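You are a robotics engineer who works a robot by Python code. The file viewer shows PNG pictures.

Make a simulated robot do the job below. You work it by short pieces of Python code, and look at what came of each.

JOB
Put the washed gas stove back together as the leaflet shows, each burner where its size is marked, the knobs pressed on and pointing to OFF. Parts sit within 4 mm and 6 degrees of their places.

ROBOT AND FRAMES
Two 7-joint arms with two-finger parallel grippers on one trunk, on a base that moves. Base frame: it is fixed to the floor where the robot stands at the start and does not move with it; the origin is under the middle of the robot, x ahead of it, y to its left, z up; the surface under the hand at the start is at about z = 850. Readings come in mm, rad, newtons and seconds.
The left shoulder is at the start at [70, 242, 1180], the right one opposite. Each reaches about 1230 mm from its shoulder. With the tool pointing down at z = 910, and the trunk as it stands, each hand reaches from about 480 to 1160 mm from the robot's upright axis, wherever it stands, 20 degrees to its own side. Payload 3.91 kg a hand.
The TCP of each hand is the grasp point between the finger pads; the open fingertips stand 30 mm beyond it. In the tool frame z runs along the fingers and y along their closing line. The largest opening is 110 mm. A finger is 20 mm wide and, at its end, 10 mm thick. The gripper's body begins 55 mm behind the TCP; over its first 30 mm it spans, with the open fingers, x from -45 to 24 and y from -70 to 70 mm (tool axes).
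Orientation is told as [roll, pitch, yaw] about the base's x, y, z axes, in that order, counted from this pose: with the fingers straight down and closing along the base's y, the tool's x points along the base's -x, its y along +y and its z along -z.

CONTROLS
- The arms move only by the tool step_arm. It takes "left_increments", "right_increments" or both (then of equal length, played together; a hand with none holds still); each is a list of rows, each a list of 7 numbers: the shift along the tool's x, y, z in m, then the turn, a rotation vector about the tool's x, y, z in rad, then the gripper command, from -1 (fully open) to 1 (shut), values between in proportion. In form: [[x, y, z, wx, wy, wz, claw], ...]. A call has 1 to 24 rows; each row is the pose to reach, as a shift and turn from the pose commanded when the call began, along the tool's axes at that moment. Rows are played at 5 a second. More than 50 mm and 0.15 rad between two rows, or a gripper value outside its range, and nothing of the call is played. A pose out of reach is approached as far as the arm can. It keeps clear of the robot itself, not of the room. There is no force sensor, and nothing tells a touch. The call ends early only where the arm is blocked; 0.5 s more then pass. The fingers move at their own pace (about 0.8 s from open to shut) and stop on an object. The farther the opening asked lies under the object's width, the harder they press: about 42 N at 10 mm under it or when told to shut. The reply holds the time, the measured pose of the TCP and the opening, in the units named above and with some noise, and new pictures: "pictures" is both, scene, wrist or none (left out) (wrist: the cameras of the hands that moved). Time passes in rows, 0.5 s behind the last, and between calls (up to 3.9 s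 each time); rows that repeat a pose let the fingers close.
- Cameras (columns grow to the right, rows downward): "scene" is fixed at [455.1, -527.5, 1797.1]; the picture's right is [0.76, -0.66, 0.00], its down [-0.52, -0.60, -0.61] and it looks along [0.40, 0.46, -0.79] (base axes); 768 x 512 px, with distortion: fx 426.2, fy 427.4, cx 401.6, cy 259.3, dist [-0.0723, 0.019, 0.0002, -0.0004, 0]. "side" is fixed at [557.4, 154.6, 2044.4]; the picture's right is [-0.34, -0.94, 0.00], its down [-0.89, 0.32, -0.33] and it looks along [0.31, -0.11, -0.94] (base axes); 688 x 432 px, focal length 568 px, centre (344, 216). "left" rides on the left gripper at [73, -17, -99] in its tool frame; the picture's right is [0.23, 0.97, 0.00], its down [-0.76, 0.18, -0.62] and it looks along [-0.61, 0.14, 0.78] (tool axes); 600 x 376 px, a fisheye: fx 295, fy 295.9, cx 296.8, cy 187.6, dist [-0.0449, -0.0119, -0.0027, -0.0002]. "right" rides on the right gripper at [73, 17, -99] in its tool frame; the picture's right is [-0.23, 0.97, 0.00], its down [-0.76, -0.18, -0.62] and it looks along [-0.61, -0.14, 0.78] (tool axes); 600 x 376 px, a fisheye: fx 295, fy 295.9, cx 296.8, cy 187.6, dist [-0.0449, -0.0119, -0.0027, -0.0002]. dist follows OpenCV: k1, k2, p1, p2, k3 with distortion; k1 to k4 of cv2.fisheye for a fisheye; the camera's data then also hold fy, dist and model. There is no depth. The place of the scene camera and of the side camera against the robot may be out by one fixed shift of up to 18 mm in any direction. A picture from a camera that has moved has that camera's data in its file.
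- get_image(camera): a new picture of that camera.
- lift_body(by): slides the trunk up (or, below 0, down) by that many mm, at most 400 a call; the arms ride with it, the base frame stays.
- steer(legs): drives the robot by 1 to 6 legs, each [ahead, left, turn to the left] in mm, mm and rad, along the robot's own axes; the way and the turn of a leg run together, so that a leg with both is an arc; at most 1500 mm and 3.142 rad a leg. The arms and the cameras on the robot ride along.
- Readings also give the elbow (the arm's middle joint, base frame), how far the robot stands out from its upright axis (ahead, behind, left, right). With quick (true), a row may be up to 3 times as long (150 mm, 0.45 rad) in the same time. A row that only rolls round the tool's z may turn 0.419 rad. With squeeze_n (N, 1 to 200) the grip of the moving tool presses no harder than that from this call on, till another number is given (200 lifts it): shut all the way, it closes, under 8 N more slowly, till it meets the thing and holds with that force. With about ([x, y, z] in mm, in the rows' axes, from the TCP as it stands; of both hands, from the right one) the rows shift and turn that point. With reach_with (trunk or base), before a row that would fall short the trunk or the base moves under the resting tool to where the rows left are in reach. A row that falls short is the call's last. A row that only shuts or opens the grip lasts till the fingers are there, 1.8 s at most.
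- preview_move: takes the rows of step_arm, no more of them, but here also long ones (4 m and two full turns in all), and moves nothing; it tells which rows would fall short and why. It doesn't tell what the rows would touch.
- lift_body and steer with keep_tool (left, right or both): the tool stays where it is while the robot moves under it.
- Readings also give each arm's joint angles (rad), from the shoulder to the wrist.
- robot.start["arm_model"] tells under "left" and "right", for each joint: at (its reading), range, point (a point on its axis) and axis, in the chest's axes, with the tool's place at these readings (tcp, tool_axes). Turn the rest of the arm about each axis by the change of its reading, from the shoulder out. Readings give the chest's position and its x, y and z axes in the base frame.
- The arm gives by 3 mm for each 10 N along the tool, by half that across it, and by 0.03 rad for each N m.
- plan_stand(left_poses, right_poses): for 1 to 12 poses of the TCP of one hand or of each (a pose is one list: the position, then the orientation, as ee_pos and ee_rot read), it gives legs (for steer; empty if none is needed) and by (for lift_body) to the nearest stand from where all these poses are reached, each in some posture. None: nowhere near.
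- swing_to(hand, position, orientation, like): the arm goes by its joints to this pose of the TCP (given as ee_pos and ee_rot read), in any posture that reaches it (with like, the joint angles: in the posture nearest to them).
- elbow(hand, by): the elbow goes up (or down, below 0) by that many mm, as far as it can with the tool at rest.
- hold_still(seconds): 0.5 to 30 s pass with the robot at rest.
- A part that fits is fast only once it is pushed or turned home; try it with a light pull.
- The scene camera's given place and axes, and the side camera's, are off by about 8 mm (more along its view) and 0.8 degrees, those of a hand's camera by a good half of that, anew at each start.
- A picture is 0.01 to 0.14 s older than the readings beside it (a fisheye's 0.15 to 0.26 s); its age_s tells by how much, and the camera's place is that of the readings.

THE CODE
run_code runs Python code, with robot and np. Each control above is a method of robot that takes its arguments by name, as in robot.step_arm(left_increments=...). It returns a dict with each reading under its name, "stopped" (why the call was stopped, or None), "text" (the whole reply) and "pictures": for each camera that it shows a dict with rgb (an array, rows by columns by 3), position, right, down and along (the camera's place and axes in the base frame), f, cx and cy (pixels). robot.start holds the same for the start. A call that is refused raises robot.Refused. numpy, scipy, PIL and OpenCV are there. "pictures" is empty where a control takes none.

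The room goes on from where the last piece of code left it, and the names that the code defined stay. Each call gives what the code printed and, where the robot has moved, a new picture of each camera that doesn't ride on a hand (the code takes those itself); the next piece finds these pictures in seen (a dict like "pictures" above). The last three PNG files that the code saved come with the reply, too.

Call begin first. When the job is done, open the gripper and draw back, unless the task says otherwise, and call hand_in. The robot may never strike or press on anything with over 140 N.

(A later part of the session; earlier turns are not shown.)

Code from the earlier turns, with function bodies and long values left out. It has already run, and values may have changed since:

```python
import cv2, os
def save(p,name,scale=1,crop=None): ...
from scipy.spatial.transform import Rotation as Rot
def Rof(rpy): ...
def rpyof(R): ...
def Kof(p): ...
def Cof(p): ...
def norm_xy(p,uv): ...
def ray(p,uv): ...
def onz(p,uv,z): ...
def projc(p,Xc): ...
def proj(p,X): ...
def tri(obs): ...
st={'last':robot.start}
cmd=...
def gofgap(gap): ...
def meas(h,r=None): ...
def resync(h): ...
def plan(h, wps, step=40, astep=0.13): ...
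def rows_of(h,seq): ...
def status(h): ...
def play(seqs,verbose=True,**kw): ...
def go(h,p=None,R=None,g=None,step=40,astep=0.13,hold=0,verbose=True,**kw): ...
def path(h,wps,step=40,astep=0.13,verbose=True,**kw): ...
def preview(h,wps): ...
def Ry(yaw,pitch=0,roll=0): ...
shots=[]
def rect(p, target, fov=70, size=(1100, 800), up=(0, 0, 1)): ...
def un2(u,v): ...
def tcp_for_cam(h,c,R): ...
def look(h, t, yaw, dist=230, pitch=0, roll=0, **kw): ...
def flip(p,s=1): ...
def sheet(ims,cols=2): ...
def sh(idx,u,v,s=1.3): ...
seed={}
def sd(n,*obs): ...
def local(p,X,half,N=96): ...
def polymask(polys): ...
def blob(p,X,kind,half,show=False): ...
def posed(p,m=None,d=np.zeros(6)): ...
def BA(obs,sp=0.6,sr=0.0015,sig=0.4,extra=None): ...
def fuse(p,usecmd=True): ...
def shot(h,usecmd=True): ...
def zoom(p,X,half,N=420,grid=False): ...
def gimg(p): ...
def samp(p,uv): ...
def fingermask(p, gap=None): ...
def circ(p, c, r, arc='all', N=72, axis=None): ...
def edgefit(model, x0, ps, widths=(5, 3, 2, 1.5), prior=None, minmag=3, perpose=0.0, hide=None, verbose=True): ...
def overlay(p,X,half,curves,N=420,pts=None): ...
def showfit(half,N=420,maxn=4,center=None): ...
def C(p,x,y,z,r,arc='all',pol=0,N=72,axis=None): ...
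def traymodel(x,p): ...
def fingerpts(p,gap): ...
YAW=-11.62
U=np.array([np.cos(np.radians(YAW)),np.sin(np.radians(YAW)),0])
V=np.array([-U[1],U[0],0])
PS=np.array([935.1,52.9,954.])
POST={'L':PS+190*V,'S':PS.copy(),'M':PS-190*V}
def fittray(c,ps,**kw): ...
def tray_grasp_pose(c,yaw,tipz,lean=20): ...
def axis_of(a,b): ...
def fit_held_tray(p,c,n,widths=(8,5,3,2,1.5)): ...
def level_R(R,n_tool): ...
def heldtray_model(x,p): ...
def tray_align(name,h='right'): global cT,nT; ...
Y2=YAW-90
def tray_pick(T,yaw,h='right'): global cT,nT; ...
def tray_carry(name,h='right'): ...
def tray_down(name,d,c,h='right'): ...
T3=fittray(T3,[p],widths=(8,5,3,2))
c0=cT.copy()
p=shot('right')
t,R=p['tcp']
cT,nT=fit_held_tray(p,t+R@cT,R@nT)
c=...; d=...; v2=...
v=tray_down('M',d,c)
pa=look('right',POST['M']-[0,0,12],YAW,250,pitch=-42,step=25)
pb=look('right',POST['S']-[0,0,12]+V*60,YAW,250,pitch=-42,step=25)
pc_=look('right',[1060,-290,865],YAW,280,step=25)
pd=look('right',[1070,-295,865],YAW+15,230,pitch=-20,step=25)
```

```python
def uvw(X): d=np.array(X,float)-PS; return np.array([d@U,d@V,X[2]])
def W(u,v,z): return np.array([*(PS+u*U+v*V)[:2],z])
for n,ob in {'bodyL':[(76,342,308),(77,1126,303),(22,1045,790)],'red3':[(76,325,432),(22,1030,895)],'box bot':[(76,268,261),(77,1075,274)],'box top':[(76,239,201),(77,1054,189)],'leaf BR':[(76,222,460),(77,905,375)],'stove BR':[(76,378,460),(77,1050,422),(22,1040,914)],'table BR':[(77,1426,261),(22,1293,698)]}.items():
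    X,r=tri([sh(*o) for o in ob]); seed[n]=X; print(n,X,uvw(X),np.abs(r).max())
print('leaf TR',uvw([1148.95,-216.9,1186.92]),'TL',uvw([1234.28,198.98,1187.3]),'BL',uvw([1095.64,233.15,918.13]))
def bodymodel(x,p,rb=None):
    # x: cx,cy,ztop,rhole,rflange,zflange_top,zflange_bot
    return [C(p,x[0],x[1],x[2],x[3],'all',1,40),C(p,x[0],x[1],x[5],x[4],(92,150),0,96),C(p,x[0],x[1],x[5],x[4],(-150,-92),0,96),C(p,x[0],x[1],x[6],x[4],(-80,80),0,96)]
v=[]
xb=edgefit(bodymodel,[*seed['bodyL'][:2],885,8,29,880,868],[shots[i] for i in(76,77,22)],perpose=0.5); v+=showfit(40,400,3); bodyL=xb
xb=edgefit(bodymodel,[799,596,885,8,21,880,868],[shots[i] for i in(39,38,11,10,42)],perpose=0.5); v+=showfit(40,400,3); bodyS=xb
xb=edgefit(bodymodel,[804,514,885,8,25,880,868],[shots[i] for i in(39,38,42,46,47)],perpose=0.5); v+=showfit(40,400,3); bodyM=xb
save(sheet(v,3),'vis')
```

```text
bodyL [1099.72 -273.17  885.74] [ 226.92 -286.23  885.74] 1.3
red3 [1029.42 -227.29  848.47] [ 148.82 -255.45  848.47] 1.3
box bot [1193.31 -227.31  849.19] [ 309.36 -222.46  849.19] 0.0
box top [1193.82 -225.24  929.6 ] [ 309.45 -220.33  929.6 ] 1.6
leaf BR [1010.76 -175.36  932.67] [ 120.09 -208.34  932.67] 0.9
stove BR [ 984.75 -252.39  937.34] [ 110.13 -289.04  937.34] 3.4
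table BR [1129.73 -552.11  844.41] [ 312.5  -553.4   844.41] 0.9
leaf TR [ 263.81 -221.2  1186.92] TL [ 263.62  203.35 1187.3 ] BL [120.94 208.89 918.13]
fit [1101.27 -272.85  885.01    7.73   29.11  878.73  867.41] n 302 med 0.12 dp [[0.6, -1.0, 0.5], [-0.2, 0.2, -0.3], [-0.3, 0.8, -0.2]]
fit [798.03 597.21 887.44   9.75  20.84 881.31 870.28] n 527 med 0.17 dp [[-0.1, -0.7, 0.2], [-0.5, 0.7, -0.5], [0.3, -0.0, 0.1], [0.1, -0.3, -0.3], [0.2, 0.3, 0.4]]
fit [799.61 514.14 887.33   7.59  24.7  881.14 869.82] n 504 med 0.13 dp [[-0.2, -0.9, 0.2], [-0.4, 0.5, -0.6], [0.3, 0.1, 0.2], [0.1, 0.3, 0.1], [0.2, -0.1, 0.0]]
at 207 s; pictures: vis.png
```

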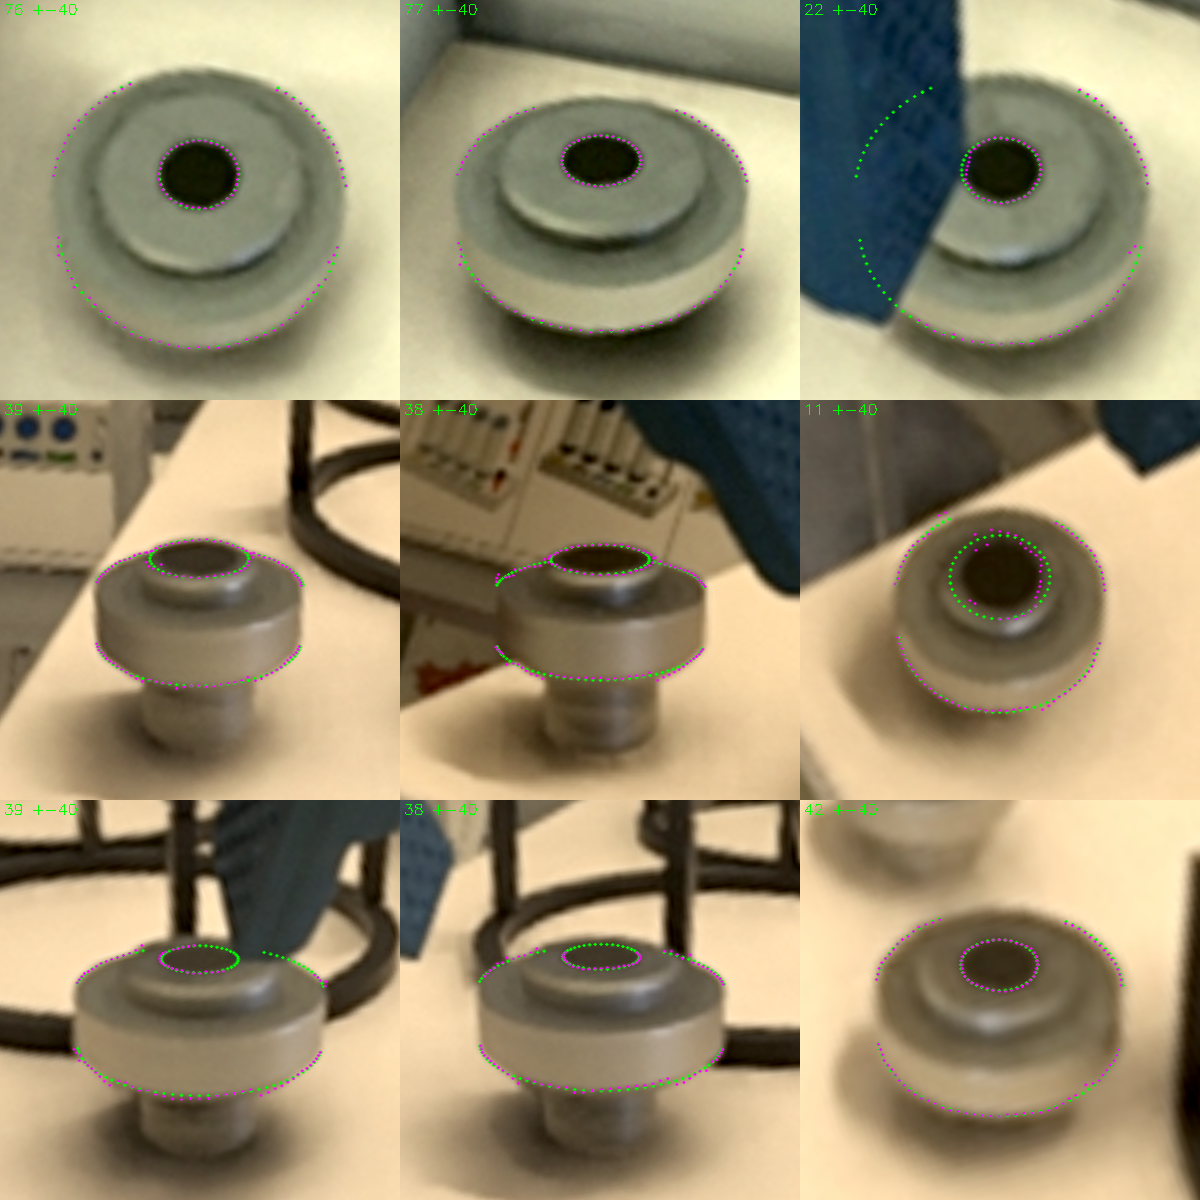

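```python
def boxpts(x0,x1,y0,y1,z0,z1,d=6):
    g=np.meshgrid(*[np.linspace(a,b,max(2,int(abs(b-a)/d)+1)) for a,b in((x0,x1),(y0,y1),(z0,z1))]); return np.stack([a.ravel() for a in g],1)
def sph(c,r,n=300):
    i=np.arange(n)+0.5; ph=np.arccos(1-2*i/n); th=np.pi*(1+5**0.5)*i
    return np.array(c)+r*np.c_[np.cos(th)*np.sin(ph),np.sin(th)*np.sin(ph),np.cos(ph)]
def handpts(h,gap):
    P={}
    P['finger']=np.vstack([boxpts(-w,w,s*gap/2,s*(gap/2+t),z0,z1,4) for s in(-1,1) for w,t,z0,z1 in((10,10,30,12),(10.5,16,12,-15),(12,19,-15,-55))])
    P['body']=np.vstack([boxpts(-45,24,-70,70,-55,-85),boxpts(-45,32,-68,68,-85,-135,10)])
    P['wrist']=np.vstack([sph([0,0,-150],48),sph([0,0,-195],58)])
    P['cam']=sph([82,17 if h=='right' else -17,-110],30)
    return P
def sdbox(Q,lo,hi):
    d=np.maximum(np.array(lo)-Q,Q-np.array(hi)); return np.linalg.norm(np.maximum(d,0),axis=1)+np.minimum(d.max(1),0)
def envdist(X):
    d=X-PS; Q=np.c_[d@U,d@V,X[:,2]]
    nl=np.array([-0.877,0,0.481])
    leaf=np.maximum(np.maximum((Q-[120,0,932])@nl,np.abs(Q[:,1])-214),np.maximum(Q[:,2]-1195,925-Q[:,2]))
    return {'stove':sdbox(Q,[-190,-290,850],[110,290,934]),'box':sdbox(Q,[110,-222,850],[312,222,932]),'leaf':leaf,'wall':311-Q[:,0],'table':sdbox(Q,[-300,-555,800],[312,560,850])}
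def clearance(h,p,R,gap,skip=()):
    out={}
    for k,Pt in handpts(h,gap).items():
        for e,d in envdist(p+Pt@R.T).items():
            if (k,e) not in skip: out[(k,e)]=d.min()
    return sorted([(round(v,1),k) for k,v in out.items()])[:3]
cL=np.array([bodyL[0],bodyL[1],873.])
for dy,pt in((0,0),(30,-20),(38,-20),(38,-25),(45,-25),(-135,20),(-135,0),(90,0),(70,0),(60,-15)):
    R=Ry(YAW+dy,pt); p=cL-R[:,2]*22; print(dy,pt,clearance('right',p,R,72,skip=[('finger','table')]))
print(uvw(seed['spL']))
```

```text
0 0 [(np.float64(1.6), ('body', 'leaf')), (np.float64(8.6), ('finger', 'box')), (np.float64(13.9), ('wrist', 'leaf'))]
30 -20 [(np.float64(3.0), ('body', 'leaf')), (np.float64(15.3), ('finger', 'box')), (np.float64(20.3), ('body', 'box'))]
38 -20 [(np.float64(6.6), ('body', 'leaf')), (np.float64(18.7), ('finger', 'box')), (np.float64(24.1), ('body', 'box'))]
38 -25 [(np.float64(11.4), ('body', 'leaf')), (np.float64(19.4), ('finger', 'box')), (np.float64(25.9), ('body', 'box'))]
45 -25 [(np.float64(16.3), ('body', 'leaf')), (np.float64(22.3), ('finger', 'box')), (np.float64(27.3), ('body', 'wall'))]
-135 20 [(np.float64(18.1), ('cam', 'wall')), (np.float64(18.9), ('body', 'stove')), (np.float64(22.3), ('finger', 'box'))]
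-135 0 [(np.float64(-17.3), ('cam', 'wall')), (np.float64(-4.1), ('cam', 'leaf')), (np.float64(0.9), ('body', 'leaf'))]
90 0 [(np.float64(12.6), ('body', 'wall')), (np.float64(13.8), ('wrist', 'leaf')), (np.float64(24.6), ('wrist', 'wall'))]
70 0 [(np.float64(1.5), ('body', 'wall')), (np.float64(5.4), ('body', 'leaf')), (np.float64(13.9), ('wrist', 'leaf'))]
60 -15 [(np.float64(10.2), ('body', 'wall')), (np.float64(16.2), ('body', 'leaf')), (np.float64(28.2), ('body', 'box'))]
[-139.89  190.29  943.29]
at 207 s; pictures: none, as the robot has not moved
```

```python
RB=Ry(YAW+42,-27); pB=cL-RB[:,2]*20
print(clearance('right',pB,RB,76,skip=[('finger','table')]), [clearance('right',pB-RB[:,2]*s,RB,76) for s in(25,50)])
RP=Ry(YAW+42,-27); pP=POST['L']+[0,0,5]-RP[:,2]*20
preview('right',[dict(p=pB-RB[:,2]*50,R=RB),dict(p=pB,R=RB)])
print(clearance('right',pP,RP,76))
go('right',pB-RB[:,2]*60,RB,g=gofgap(76),step=15,astep=0.08,hold=2)
p=shot('right')
BR={'L':29.0,'M':24.9,'S':20.9}
def body_circles(p,x,y,ztop,r):
    return [C(p,x,y,ztop,7.7,'all',1,40),C(p,x,y,ztop-6.2,r,(92,150),0,96),C(p,x,y,ztop-6.2,r,(-150,-92),0,96),C(p,x,y,ztop-17.5,r,(-80,80),0,96)]
xb=edgefit(lambda x,p:body_circles(p,*x,BR['L']),bodyL[:3],[p]); v=showfit(45,500)
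save(sheet(v,1),'vis'); save(flip(p,2),'R')
```

```text
[(np.float64(15.5), ('body', 'leaf')), (np.float64(18.9), ('finger', 'box')), (np.float64(24.3), ('body', 'stove'))] [[(np.float64(23.1), ('body', 'leaf')), (np.float64(26.5), ('finger', 'box')), (np.float64(27.9), ('body', 'stove'))], [(np.float64(30.7), ('body', 'leaf')), (np.float64(34.1), ('finger', 'box')), (np.float64(41.7), ('body', 'stove'))]]
right hand would fall short: row 1, 2 (row 1: joint 7 at its end (1 is at the shoulder); short by 20.0 mm and 0.157 rad; another posture of the arm reaches the last pose; with reach_with the robot looks for a place from which the rows are in reach)
[(np.float64(11.6), ('finger', 'stove')), (np.float64(71.6), ('finger', 'box')), (np.float64(73.7), ('cam', 'stove'))]
PROBLEM None
t: 208.6
left_ee_pos: [640.9, 470.0, 1129.4]
left_ee_rot: [-0.002, -0.004, -0.213]
left_finger_gap: 110.1
left_joint angles: [1.792, 1.326, -1.538, 2.019, -1.421, 1.759, -2.646]
left_elbow: [231.7, 757.0, 1221.2]
right_ee_pos: [1056.7, -293.5, 951.8]
right_ee_rot: [0.01, -0.433, 0.378]
right_finger_gap: 76.0
right_joint angles: [1.59, 0.649, -1.712, 1.175, -1.567, 1.018, -2.983]
right_elbow: [523.0, -541.2, 1186.9]
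right hand out of reach, approached as far as the arm can: row 6 (row 6: joint 7 at its end (1 is at the shoulder); short by 10.0 mm and 0.087 rad)
right joints allow a turn about the tool's z of: [5.934, 0.0]
trunk travel left (down, up): [-628.0, 312.0]
robot x, y, heading: [1.4, -4.3, -0.001]
stands out: [1094.0, 270.0, 844.0, 626.0]
chest position: [11.8, 1.2, 1184.1]
chest axes: [[1.0, -0.0001, -0.0098], [0.0001, 1.0, -0.0015], [0.0098, 0.0015, 1.0]]
right t=208.6 pos=[1056.7 -293.5  951.8] err=[-13.24  -2.28   7.52] rot=[  0.6 -24.8  21.7] rerr_deg=[-0.5   2.2  -8.47] gap=76.0 elbow=[523.0, -541.2, 1186.9] q=[1.59, 0.649, -1.712, 1.175, -1.567, 1.018, -2.983]
Traceback (most recent call last):
  File "code36", line 7, in <module>
    go('right',pB-RB[:,2]*60,RB,g=gofgap(76),step=15,astep=0.08,hold=2)
    ~~^^^^^^^^^^^^^^^^^^^^^^^^^^^^^^^^^^^^^^^^^^^^^^^^^^^^^^^^^^^^^^^^^
  File "code3", line 48, in go
    return play({h:plan(h,[dict(p=p,R=R,g=g,hold=hold)],step,astep)},verbose=verbose,**kw)
  File "code3", line 43, in play
    raise RuntimeError('move stopped')
RuntimeError: move stopped
at 209 s; pictures: scene, side
```

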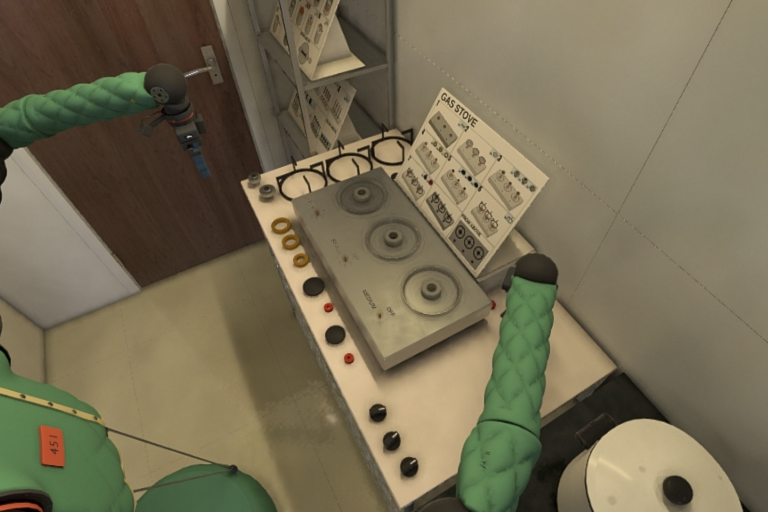

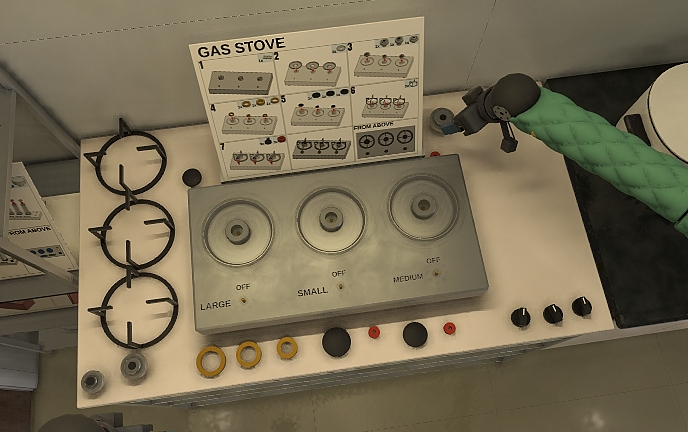

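```python
def reach_ok(h,wps):
    seq=[(np.array(w['p'],float),w['R'],-1) for w in wps]
    t=robot.preview_move(**{h+'_increments':rows_of(h,seq)})['text']
    if 'every row is in reach' not in t: print(t); return False
    return True
go('right',[960,-350,1040],Ry(YAW),step=20,hold=2)
res=[]
for dy in range(-170,-90,10):
    for pt in (10,15,20,25,30):
        R=Ry(YAW+dy,pt); p=cL-R[:,2]*21; c_=clearance('right',p,R,74,skip=[('finger','table')]); res.append((float(c_[0][0]),dy,pt,c_[0][1]))
for r_ in sorted(res,reverse=True)[:10]: print(r_)
```

```text
right t=210.9 pos=[ 959.5 -348.7 1040.8] err=[-0.5  1.3  0.8] rot=[ -0.4  -0.1 -11.3] rerr_deg=[-0.4   0.02  0.28] gap=76.0 elbow=[494.9, -567.4, 1253.4] q=[1.744, 0.714, -1.765, 1.255, -1.431, 1.529, -2.417]
(28.7, -120, 30, ('finger', 'box'))
(27.2, -120, 25, ('body', 'wall'))
(22.7, -110, 30, ('body', 'wall'))
(21.9, -120, 20, ('cam', 'wall'))
(20.4, -110, 25, ('body', 'wall'))
(19.0, -130, 20, ('cam', 'wall'))
(17.9, -130, 30, ('body', 'stove'))
(17.9, -130, 25, ('body', 'stove'))
(17.1, -110, 20, ('cam', 'leaf'))
(17.0, -140, 20, ('cam', 'wall'))
at 211 s; pictures: scene, side
```

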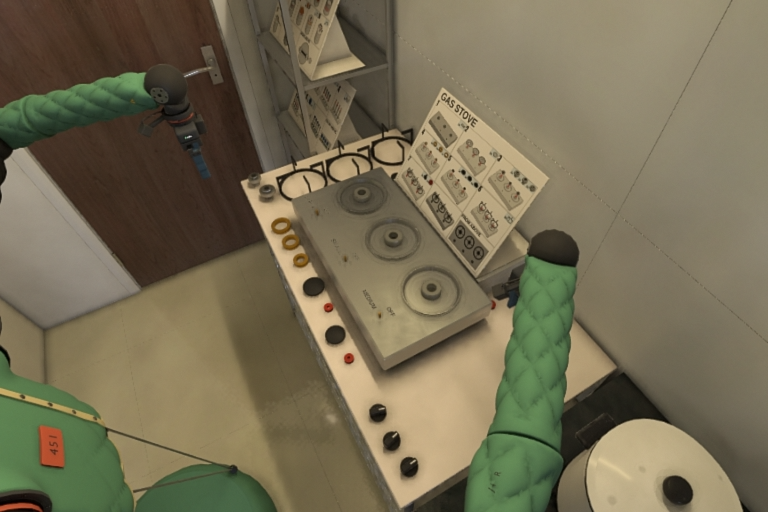

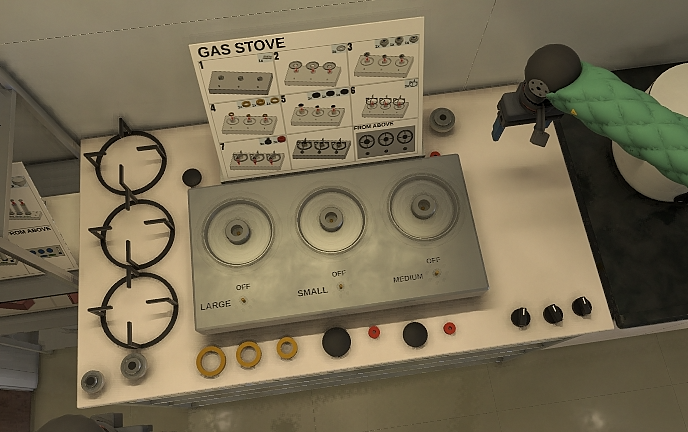

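```python
RB=Ry(YAW-120,24); pB=cL-RB[:,2]*21
print([clearance('right',pB-RB[:,2]*s,RB,76,skip=[('finger','table')])[0] for s in(0,25,50,100,140)])
BR={'L':29.0,'M':24.9,'S':20.9}
def body_circles(p,x,y,ztop,r):
    d=p['position']-np.array([x,y,ztop]); ang=np.degrees(np.arctan2(np.hypot(d[0],d[1]),d[2]))
    far=[C(p,x,y,ztop-6.2,r,(92,268),0,96)] if ang<40 else [C(p,x,y,ztop-6.2,r,(92,150),0,96),C(p,x,y,ztop-6.2,r,(-150,-92),0,96)]
    return [C(p,x,y,ztop,7.7,'all',1,40)]+far+[C(p,x,y,ztop-17.5,r,(-80,80),0,96) if ang>16 else C(p,x,y,ztop-6.2,r,(-88,88),0,96)]
wps=[dict(p=[960,-350,1030],R=Ry(YAW-60,8)),dict(p=pB-RB[:,2]*120,R=RB,step=20),dict(p=pB-RB[:,2]*50,R=RB,step=15,hold=2)]
if reach_ok('right',wps+[dict(p=pB,R=RB)]):
    path('right',wps)
    p=shot('right')
    xb=edgefit(lambda x,p:body_circles(p,x[0],x[1],885.5,BR['L']),bodyL[:2],[p],widths=(7,4,2,1.5)); v=showfit(45,500)
    save(sheet(v,1),'vis'); save(flip(p,2),'R')
```

```text
[(np.float64(26.5), ('body', 'wall')), (np.float64(31.6), ('body', 'wall')), (np.float64(36.7), ('body', 'wall')), (np.float64(46.8), ('body', 'wall')), (np.float64(55.0), ('body', 'wall'))]
right t=216.3 pos=[1081.9 -293.8  938.8] err=[-0.19  0.64  0.94] rot=[  -0.1   24.1 -131.4] rerr_deg=[0.12 0.04 0.29] gap=76.0 elbow=[547.2, -503.3, 1182.8] q=[1.592, 0.569, -1.754, 0.955, -1.244, 1.063, -0.539]
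fit [1100.44 -271.7 ] n 122 med 0.27
at 216 s; pictures: scene, side, vis.png, R.png
```

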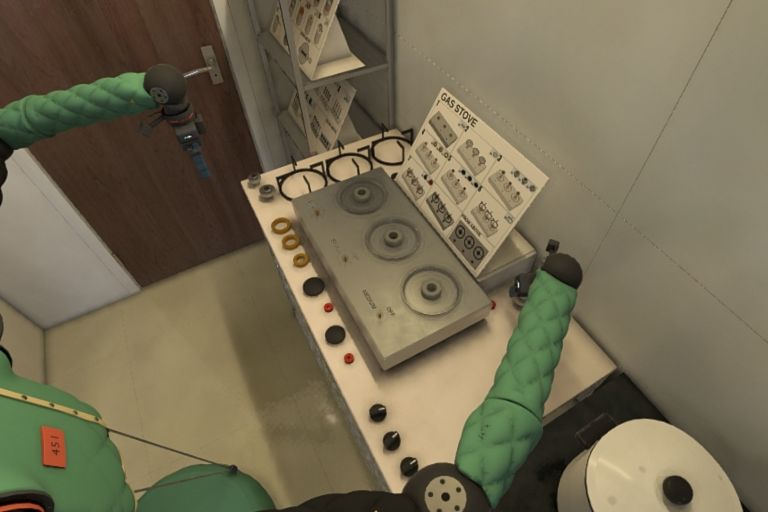

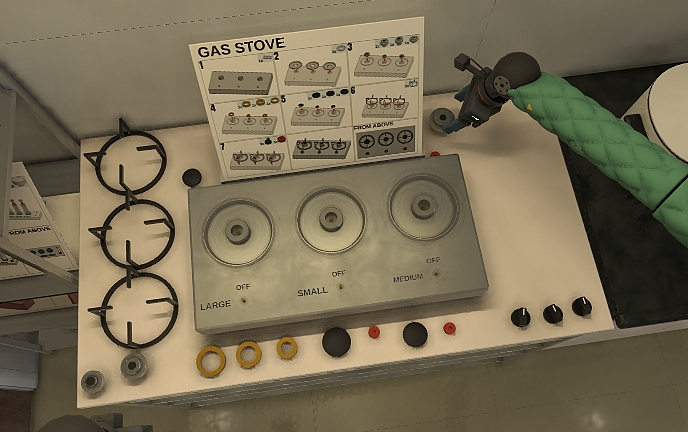

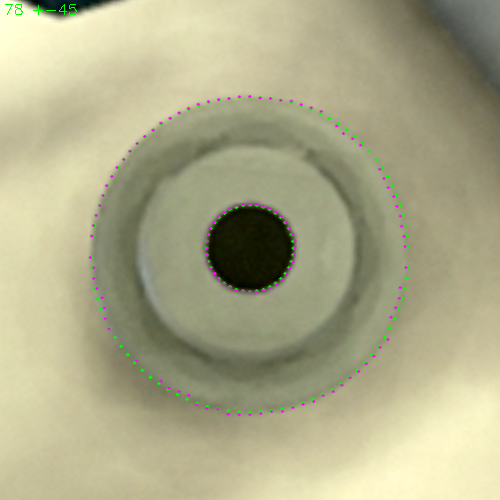

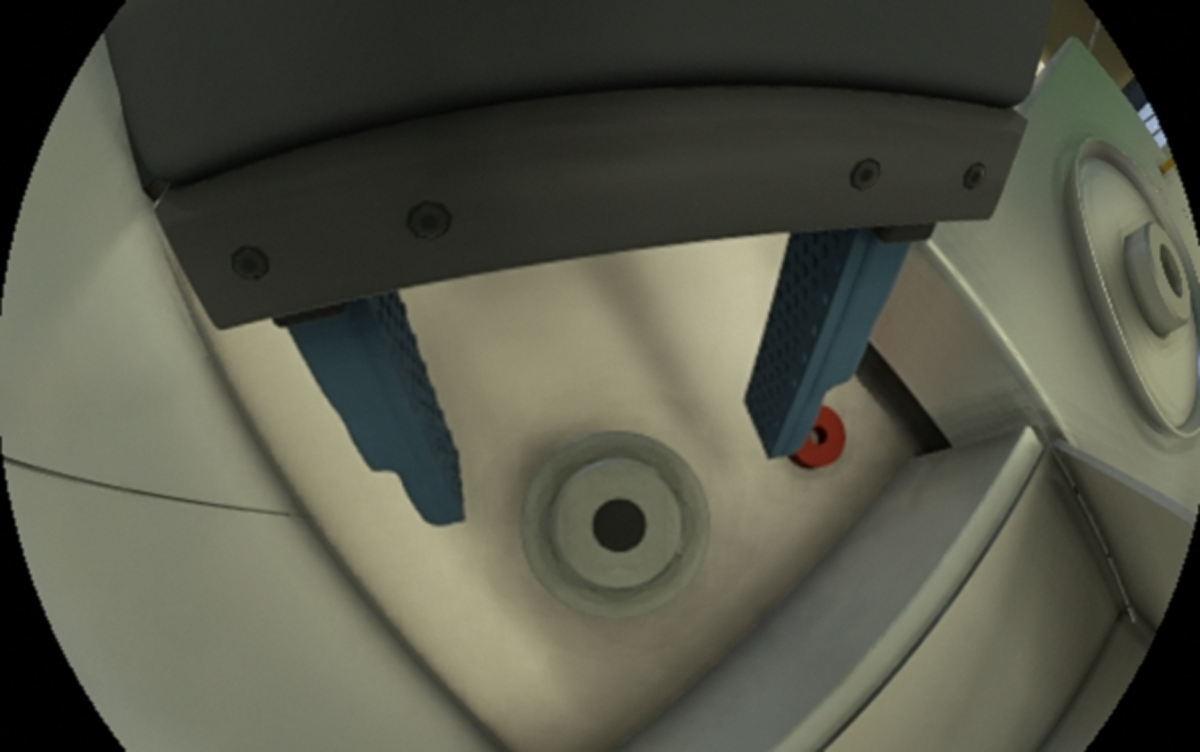

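```python
cL=np.array([xb[0],xb[1],873.5]); pB=cL-RB[:,2]*21
path('right',[dict(p=pB,R=RB,step=8,hold=1),dict(g=gofgap(64),hold=2)])
p0=shot('right'); x0=edgefit(lambda x,p:body_circles(p,x[0],x[1],885.5,BR['L']),cL[:2],[p0]); v=showfit(45,500)
path('right',[dict(g=gofgap(59),hold=1),dict(g=1,hold=3)])
p1=shot('right'); x1=edgefit(lambda x,p:body_circles(p,x[0],x[1],885.5,BR['L']),cL[:2],[p1]); v+=showfit(45,500)
t,R=p1['tcp']; cH=R.T@(np.r_[x1,885.5]-t); print(cH)
go('right',pB+[0,0,12]-RB[:,2]*30,step=8,hold=2)
p2=shot('right'); t,R=p2['tcp']; c=t+R@cH
x2=edgefit(lambda x,p:body_circles(p,x[0],x[1],c[2],BR['L']),c[:2],[p2]); v+=showfit(45,500); print(x2-c[:2])
save(sheet(v,3),'vis')
```

```text
right t=218.9 pos=[1094.  -277.4  893.8] err=[-0.76  0.69  1.12] rot=[   0.4   23.9 -131.3] rerr_deg=[-0.32 -0.2   0.19] gap=64.0 elbow=[561.1, -474.6, 1156.0] q=[1.538, 0.513, -1.749, 0.88, -1.251, 1.026, -0.567]
fit [1099.26 -272.37] n 108 med 0.25 
right t=220.7 pos=[1093.7 -277.6  894.2] err=[-1.06  0.49  1.52] rot=[   0.1   23.8 -131.2] rerr_deg=[-0.16  0.07  0.45] gap=56.5 elbow=[557.7, -475.2, 1157.4] q=[1.536, 0.511, -1.747, 0.874, -1.248, 1.033, -0.572]
fit [1099.44 -271.95] n 97 med 0.26 
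[ 4.09 -0.24 10.39]
right t=222.4 pos=[1085.8 -286.9  932.6] err=[-0.86  0.31  0.51] rot=[   0.3   23.8 -131.2] rerr_deg=[-0.34 -0.05  0.35] gap=56.5 elbow=[552.0, -494.3, 1183.6] q=[1.592, 0.548, -1.77, 0.937, -1.239, 1.056, -0.543]
fit [1091.38 -280.55] n 104 med 0.54 
[0.43 0.05]
at 222 s; pictures: scene, side, vis.png
```

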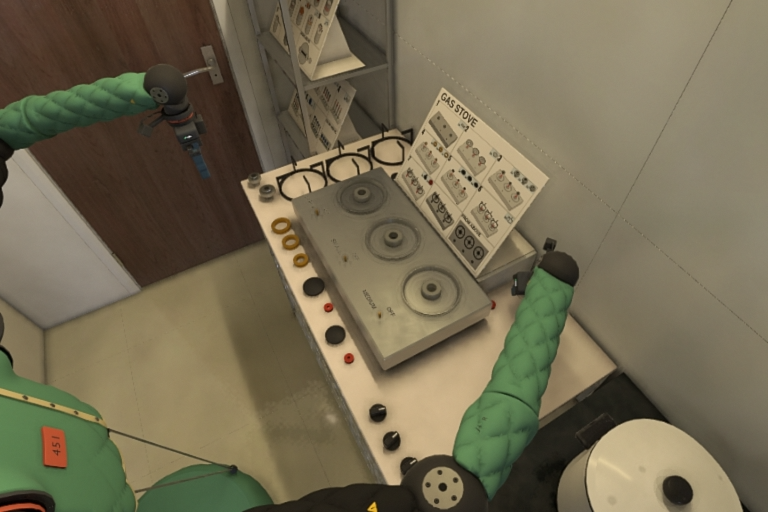

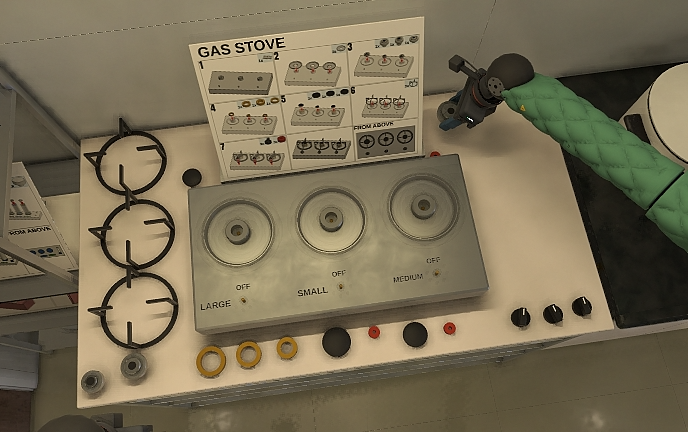

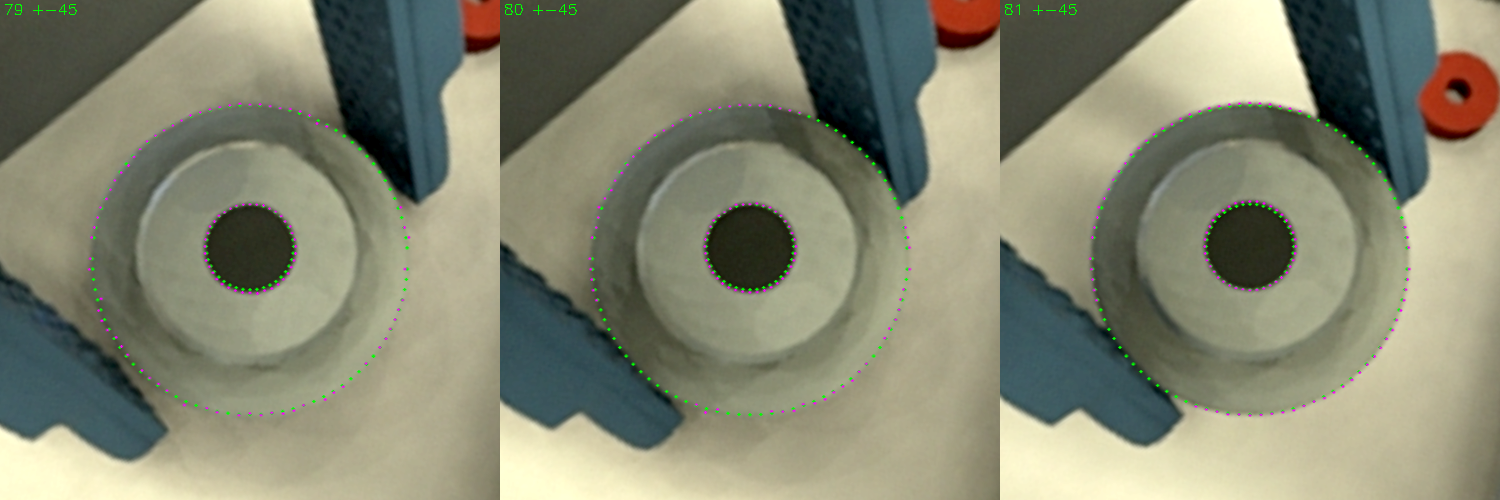

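```python
def body_circles(p,x,y,ztop,r):
    d=p['position']-np.array([x,y,ztop]); ang=np.degrees(np.arctan2(np.hypot(d[0],d[1]),d[2]))
    far=[C(p,x,y,ztop-6.2,r,(92,268),0,96)] if ang<40 else [C(p,x,y,ztop-6.2,r,(92,150),0,96),C(p,x,y,ztop-6.2,r,(-150,-92),0,96)]
    return [C(p,x,y,ztop,7.95,'all',1,48)]+far+[C(p,x,y,ztop-17.5,r,(-80,80),0,96) if ang>16 else C(p,x,y,ztop-6.2,r,(-88,88),0,96)]
def hide_cyl(c,r,z0,z1):
    def f(p):
        m=np.zeros((376,600),np.uint8); uv=proj(p,np.vstack([circ(p,[c[0],c[1],z],r)[0] for z in(z0,z1)]))
        cv2.fillConvexPoly(m,cv2.convexHull(np.round(uv).astype(np.int32)),1); return m
    return f
def fitpost(p,name,hide=None,**kw):
    return np.r_[edgefit(lambda x,p:[C(p,x[0],x[1],954,12.25,'all',1,48)],POST[name][:2],[p],hide=hide,**kw),954]
lean=-RB[:,2].copy(); lean[2]=0; lean/=np.linalg.norm(lean)
top=POST['L']+[0,0,36+6]           # top of body with the stem 6 mm above the post
tg=top+lean*48-RB@cH
wps=[dict(p=cmd['right']['p']-RB[:,2]*60-U*40,step=15),dict(p=W(-20,-300,1060),step=25),dict(p=[tg[0],tg[1],1060],step=30),dict(p=tg,step=10,hold=2)]
for w in wps: w['R']=RB
if reach_ok('right',wps+[dict(p=top-RB@cH-[0,0,25],R=RB)]):
    path('right',wps)
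    p=shot('right'); t,R=p['tcp']; c=t+R@cH
    x2=edgefit(lambda x,p:body_circles(p,x[0],x[1],c[2],BR['L']),c[:2],[p]); v=showfit(45,500); print(x2-c[:2])
    xp=fitpost(p,'L',hide_cyl(c,30,c[2]-18,c[2]-6)); v+=showfit(45,500)
    save(sheet(v,2),'vis'); save(flip(p,2),'R')
```

```text
right t=230.6 pos=[ 932.   197.  1002.7] err=[-4.37 -0.01 -1.13] rot=[   0.3   24.  -131.2] rerr_deg=[-0.17 -0.2   0.35] gap=56.5 elbow=[603.8, -283.5, 1259.4] q=[1.737, 0.145, -1.82, 1.264, -1.466, 0.997, 0.272]
fit [938.57 202.98] n 111 med 0.13 
[0.19 0.07]
fit [974.46 240.13] n 48 med 0.23
at 231 s; pictures: scene, side, vis.png, R.png
```

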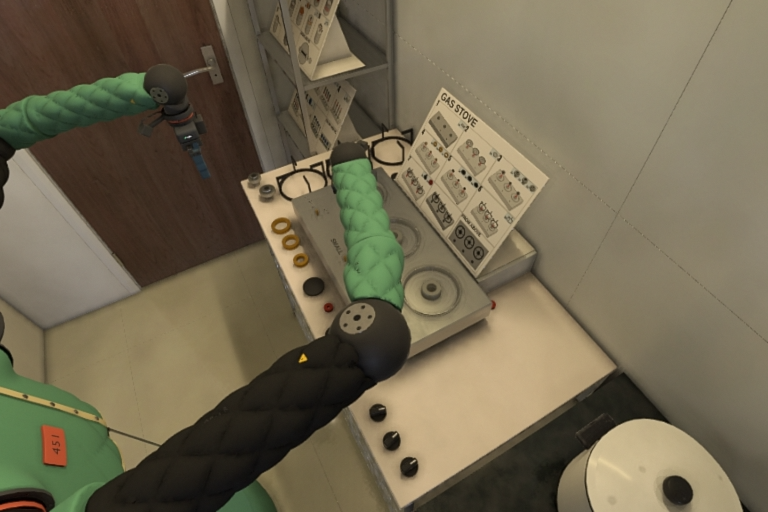

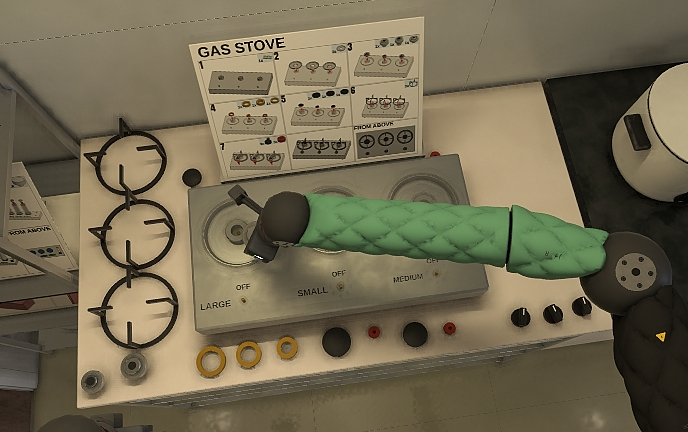

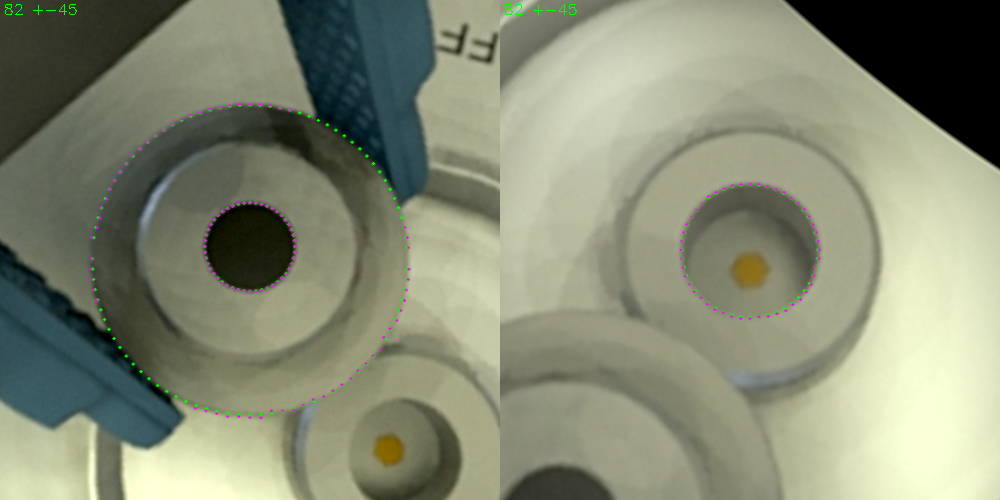

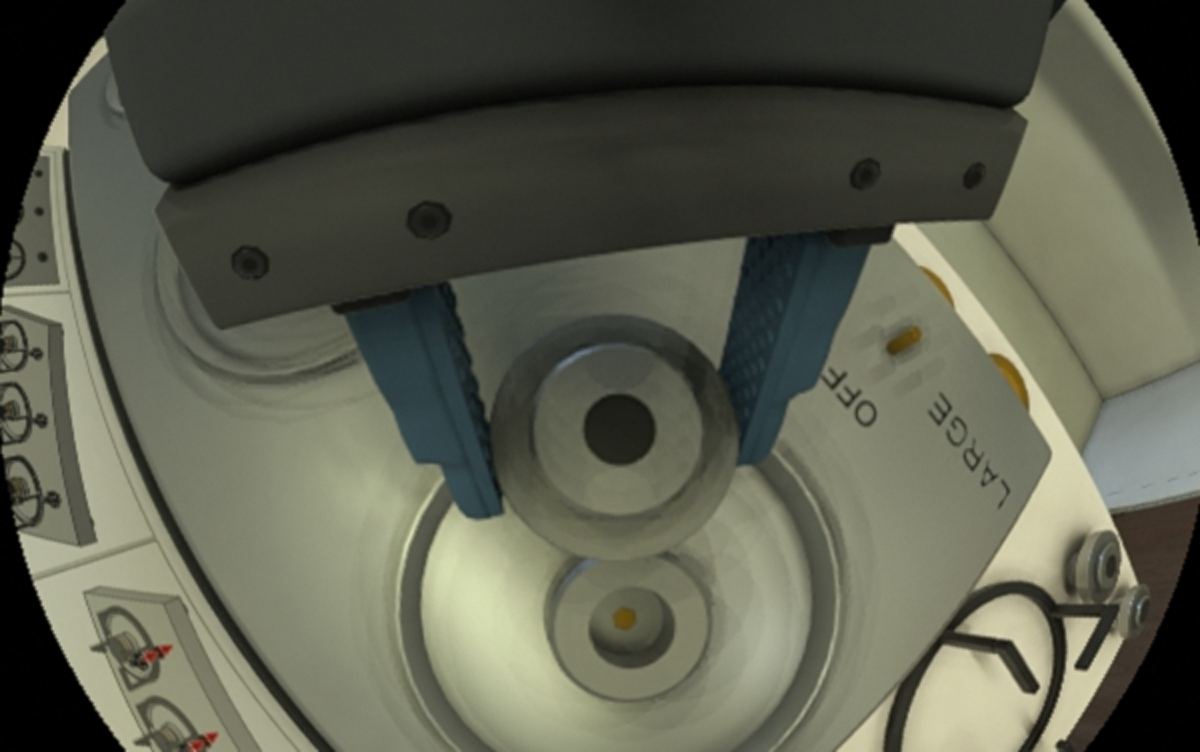

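```python
def blend(h,p,a=0.5,b=0.3):
    cmd[h]['p']=cmd[h]['p']+a*((p['m'][0]+p['pic'][0])/2-cmd[h]['p'])
    Rm=Rot.from_matrix(np.array([p['m'][1],p['pic'][1]])).mean().as_matrix()
    cmd[h]['R']=Rot.from_rotvec(b*Rot.from_matrix(Rm@cmd[h]['R'].T).as_rotvec()).as_matrix()@cmd[h]['R']
def nudge(h,d,step=3,hold=1,verbose=False,**kw): return go(h,cmd[h]['p']+np.array(d,float),step=step,hold=hold,verbose=verbose,**kw)
hd=hide_cyl(c,31,c[2]-18,c[2]-6)
xt=edgefit(lambda x,p:[C(p,x[0],x[1],936,x[2],'all',-1,120)],[*xp[:2],63],[p],hide=hd); v=showfit(85,500)
trayoff=xp[:2]-xt[:2]; rfloor=xt[2]; print('post - tray',trayoff)
d=xp[:2]-x2; blend('right',p,1.0,0.7)
nudge('right',[d[0],d[1],0],step=10,hold=2)
def body_check_topdown():
    p=shot('right'); t,R=p['tcp']; c=t+R@cH
    x2=edgefit(lambda x,p:body_circles(p,x[0],x[1],c[2],BR['L']),c[:2],[p])
    xt=edgefit(lambda x,p:[C(p,x[0],x[1],936,x[2],'all',-1,120)],[*(x2-trayoff),rfloor],[p],hide=hide_cyl(c,31,c[2]-18,c[2]-6),prior=[20,20,0.5])
    d=xt[:2]+trayoff-x2; print('top z',c[2],'d',d,'meas',p['m'][0],'cmd',p['cmd'][0]); return d,c,showfit(85,500)
d,c,v2=body_check_topdown(); save(sheet(v+v2,2),'vis')
```

```text
fit [973.6  238.78  64.25] n 60 med 0.13 
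post - tray [0.86 1.35]
fit [973.38 240.57] n 107 med 0.25 
fit [972.88 238.68  63.91] n 69 med 0.12 
top z 994.7999995152785 d [ 0.37 -0.55] meas [ 968.8  234.3 1002.1] cmd [ 967.61  233.83 1002.67]
at 233 s; pictures: scene, side, vis.png
```

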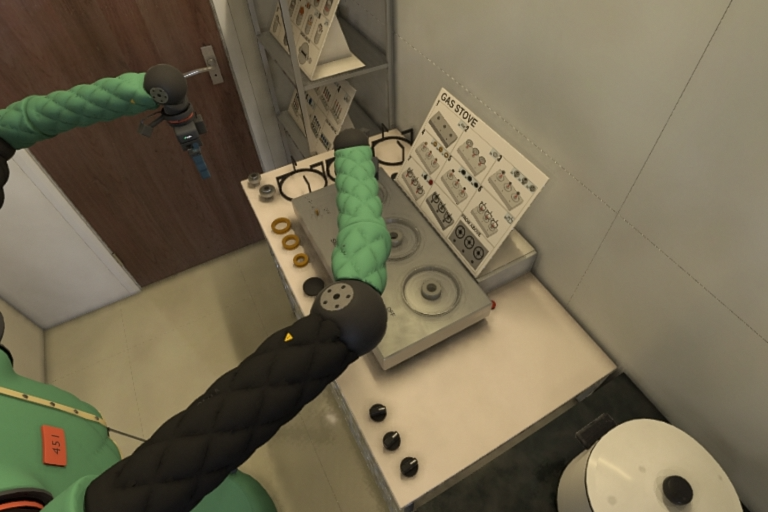

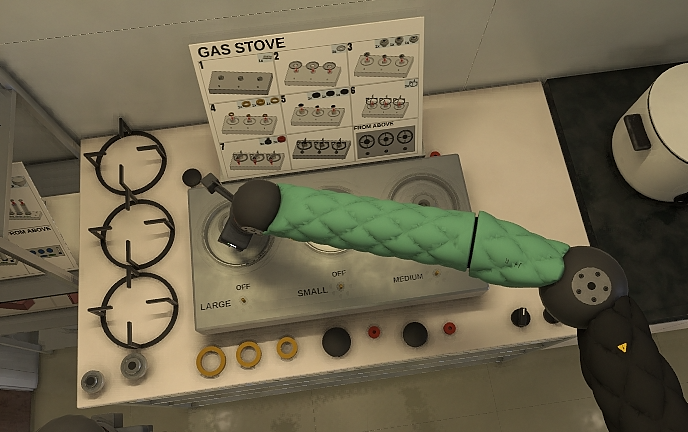

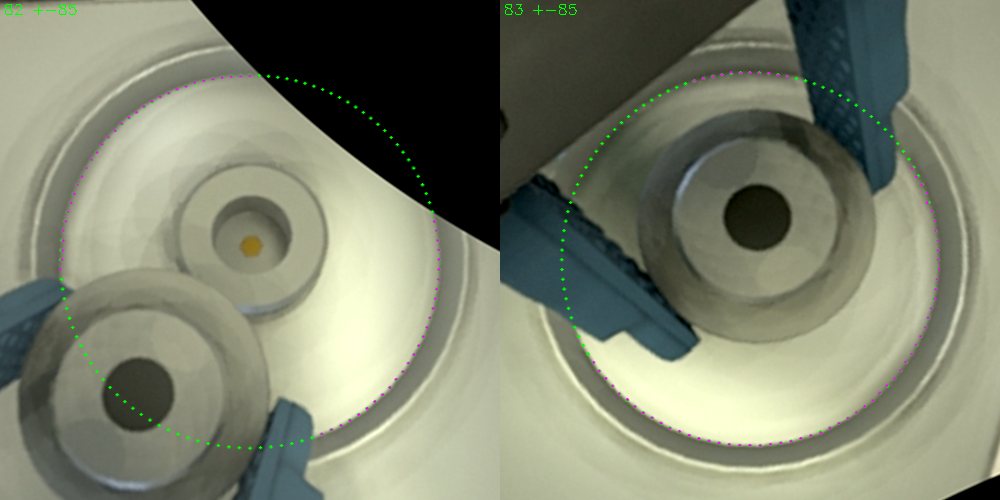

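```python
nudge('right',[d[0]*0.6,d[1]*0.6,-2],hold=0)
nudge('right',[0,0,-9],step=2,verbose=True)
d,c,v=body_check_topdown()
e=(shots[-1]['m'][0]+shots[-1]['pic'][0])/2-cmd['right']['p']; print('err',e)
if e[2]<2:
    nudge('right',[0,0,-12],step=2,verbose=True); d,c,v2=body_check_topdown(); v+=v2
    e=(shots[-1]['m'][0]+shots[-1]['pic'][0])/2-cmd['right']['p']; print('err',e)
save(sheet(v,2),'vis')
```

```text
right t=234.4 pos=[968.5 232.9 991.8] err=[ 0.67 -0.61  0.13] rot=[   0.3   23.9 -131.2] rerr_deg=[-0.13 -0.01  0.11] gap=56.5 elbow=[608.5, -227.9, 1236.5] q=[1.693, 0.04, -1.798, 1.073, -1.44, 1.014, 0.18]
fit [973.52 239.73] n 108 med 0.26 
fit [972.58 237.95  63.57] n 68 med 0.12 
top z 983.9923057609572 d [-0.07 -0.43] meas [968.5 232.9 991.8] cmd [967.83 233.51 991.67]
err [ 0.53 -0.    0.24]
right t=235.9 pos=[969.  234.  980.3] err=[1.17 0.49 0.63] rot=[   0.2   23.9 -131.3] rerr_deg=[-0.09  0.03  0.02] gap=56.5 elbow=[607.6, -229.0, 1230.8] q=[1.681, 0.038, -1.803, 1.068, -1.443, 1.007, 0.178]
fit [973.49 239.75] n 112 med 0.27 
fit [972.23 238.3   63.85] n 65 med 0.13 
top z 972.5276389417962 d [-0.4 -0.1] meas [969.  234.  980.3] cmd [967.83 233.51 979.67]
err [0.53 0.05 1.06]
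at 236 s; pictures: scene, side, vis.png
```

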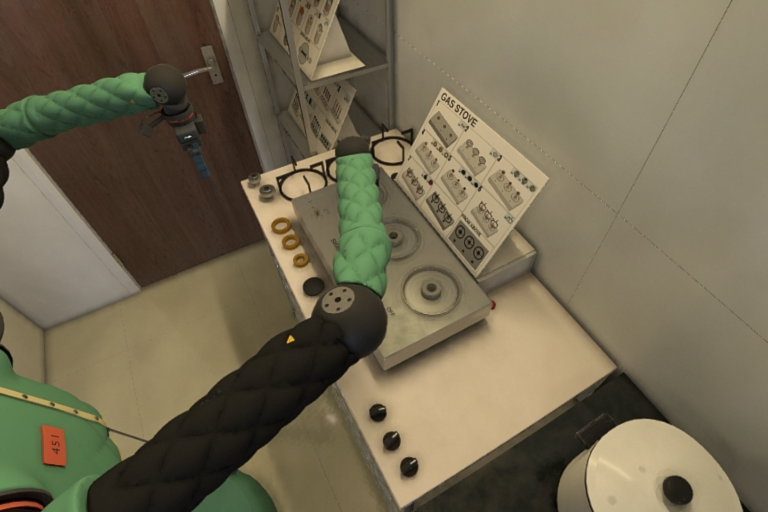

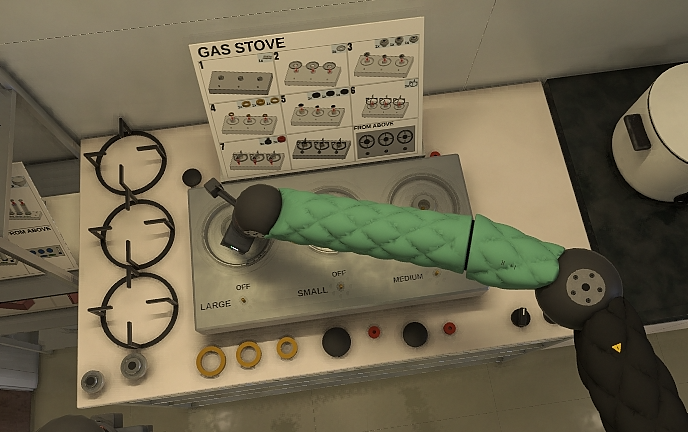

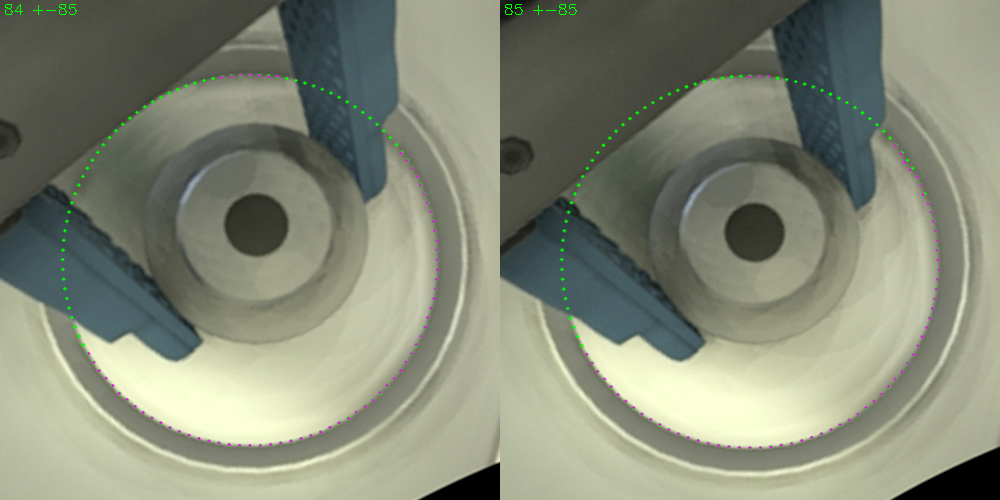

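```python
nudge('right',[0,0,-2],step=1,verbose=True)
pc=cmd['right']['p']
path('right',[dict(p=pc+[0,0,1.5],g=gofgap(70),hold=3),dict(p=pc+[0,0,50],step=10),dict(p=W(-120,-100,1080),step=35),dict(p=[720,-380,1090],R=Ry(YAW),g=-1,hold=2)])
p=shot('right'); blend('right',p,0.8,0.6)
RV=Ry(YAW)
cM=np.array([bodyM[0],bodyM[1],886.5]); cS=np.array([bodyS[0],bodyS[1],886.5])
wps=[dict(p=[cM[0],cM[1],1020],R=RV,g=gofgap(66),step=30),dict(p=[cM[0],cM[1],960],R=RV,step=12,hold=2)]
print(reach_ok('left',wps+[dict(p=[cM[0],cM[1],898],R=RV),dict(p=[cS[0],cS[1],898],R=RV)]))
path('left',wps)
p=shot('left')
v=[]
xM=edgefit(lambda x,p:body_circles(p,*x,BR['M']),cM,[p]); v+=showfit(45,500)
xS=edgefit(lambda x,p:body_circles(p,*x,BR['S']),cS,[p]); v+=showfit(45,500)
save(sheet(v,2),'vis'); save(flip(p,2),'L')
```

```text
right t=236.6 pos=[968.9 233.9 980.3] err=[1.07 0.39 2.63] rot=[   0.1   24.  -131.4] rerr_deg=[ 0.06  0.03 -0.05] gap=56.5 elbow=[609.7, -225.8, 1226.0] q=[1.679, 0.038, -1.801, 1.066, -1.443, 1.005, 0.178]
right t=244.7 pos=[ 722.2 -381.6 1090.5] err=[ 2.2 -1.6  0.5] rot=[ -0.1   0.1 -11.5] rerr_deg=[-0.09  0.14  0.16] gap=109.9 elbow=[332.2, -710.2, 1260.6] q=[1.906, 1.101, -1.782, 1.901, -1.405, 1.602, -2.155]
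True
left t=247.5 pos=[800.  513.9 958.6] err=[ 0.39 -0.24 -1.4 ] rot=[ -0.1  -0.1 -11.7] rerr_deg=[-0.08 -0.1  -0.07] gap=66.1 elbow=[330.6, 716.2, 1182.7] q=[1.566, 1.134, -1.618, 1.625, -1.581, 1.51, -2.854]
fit [799.55 514.6  887.05] n 132 med 0.13 
fit [798.37 597.97 886.35] n 135 med 0.13
at 248 s; pictures: scene, side, vis.png, L.png
```

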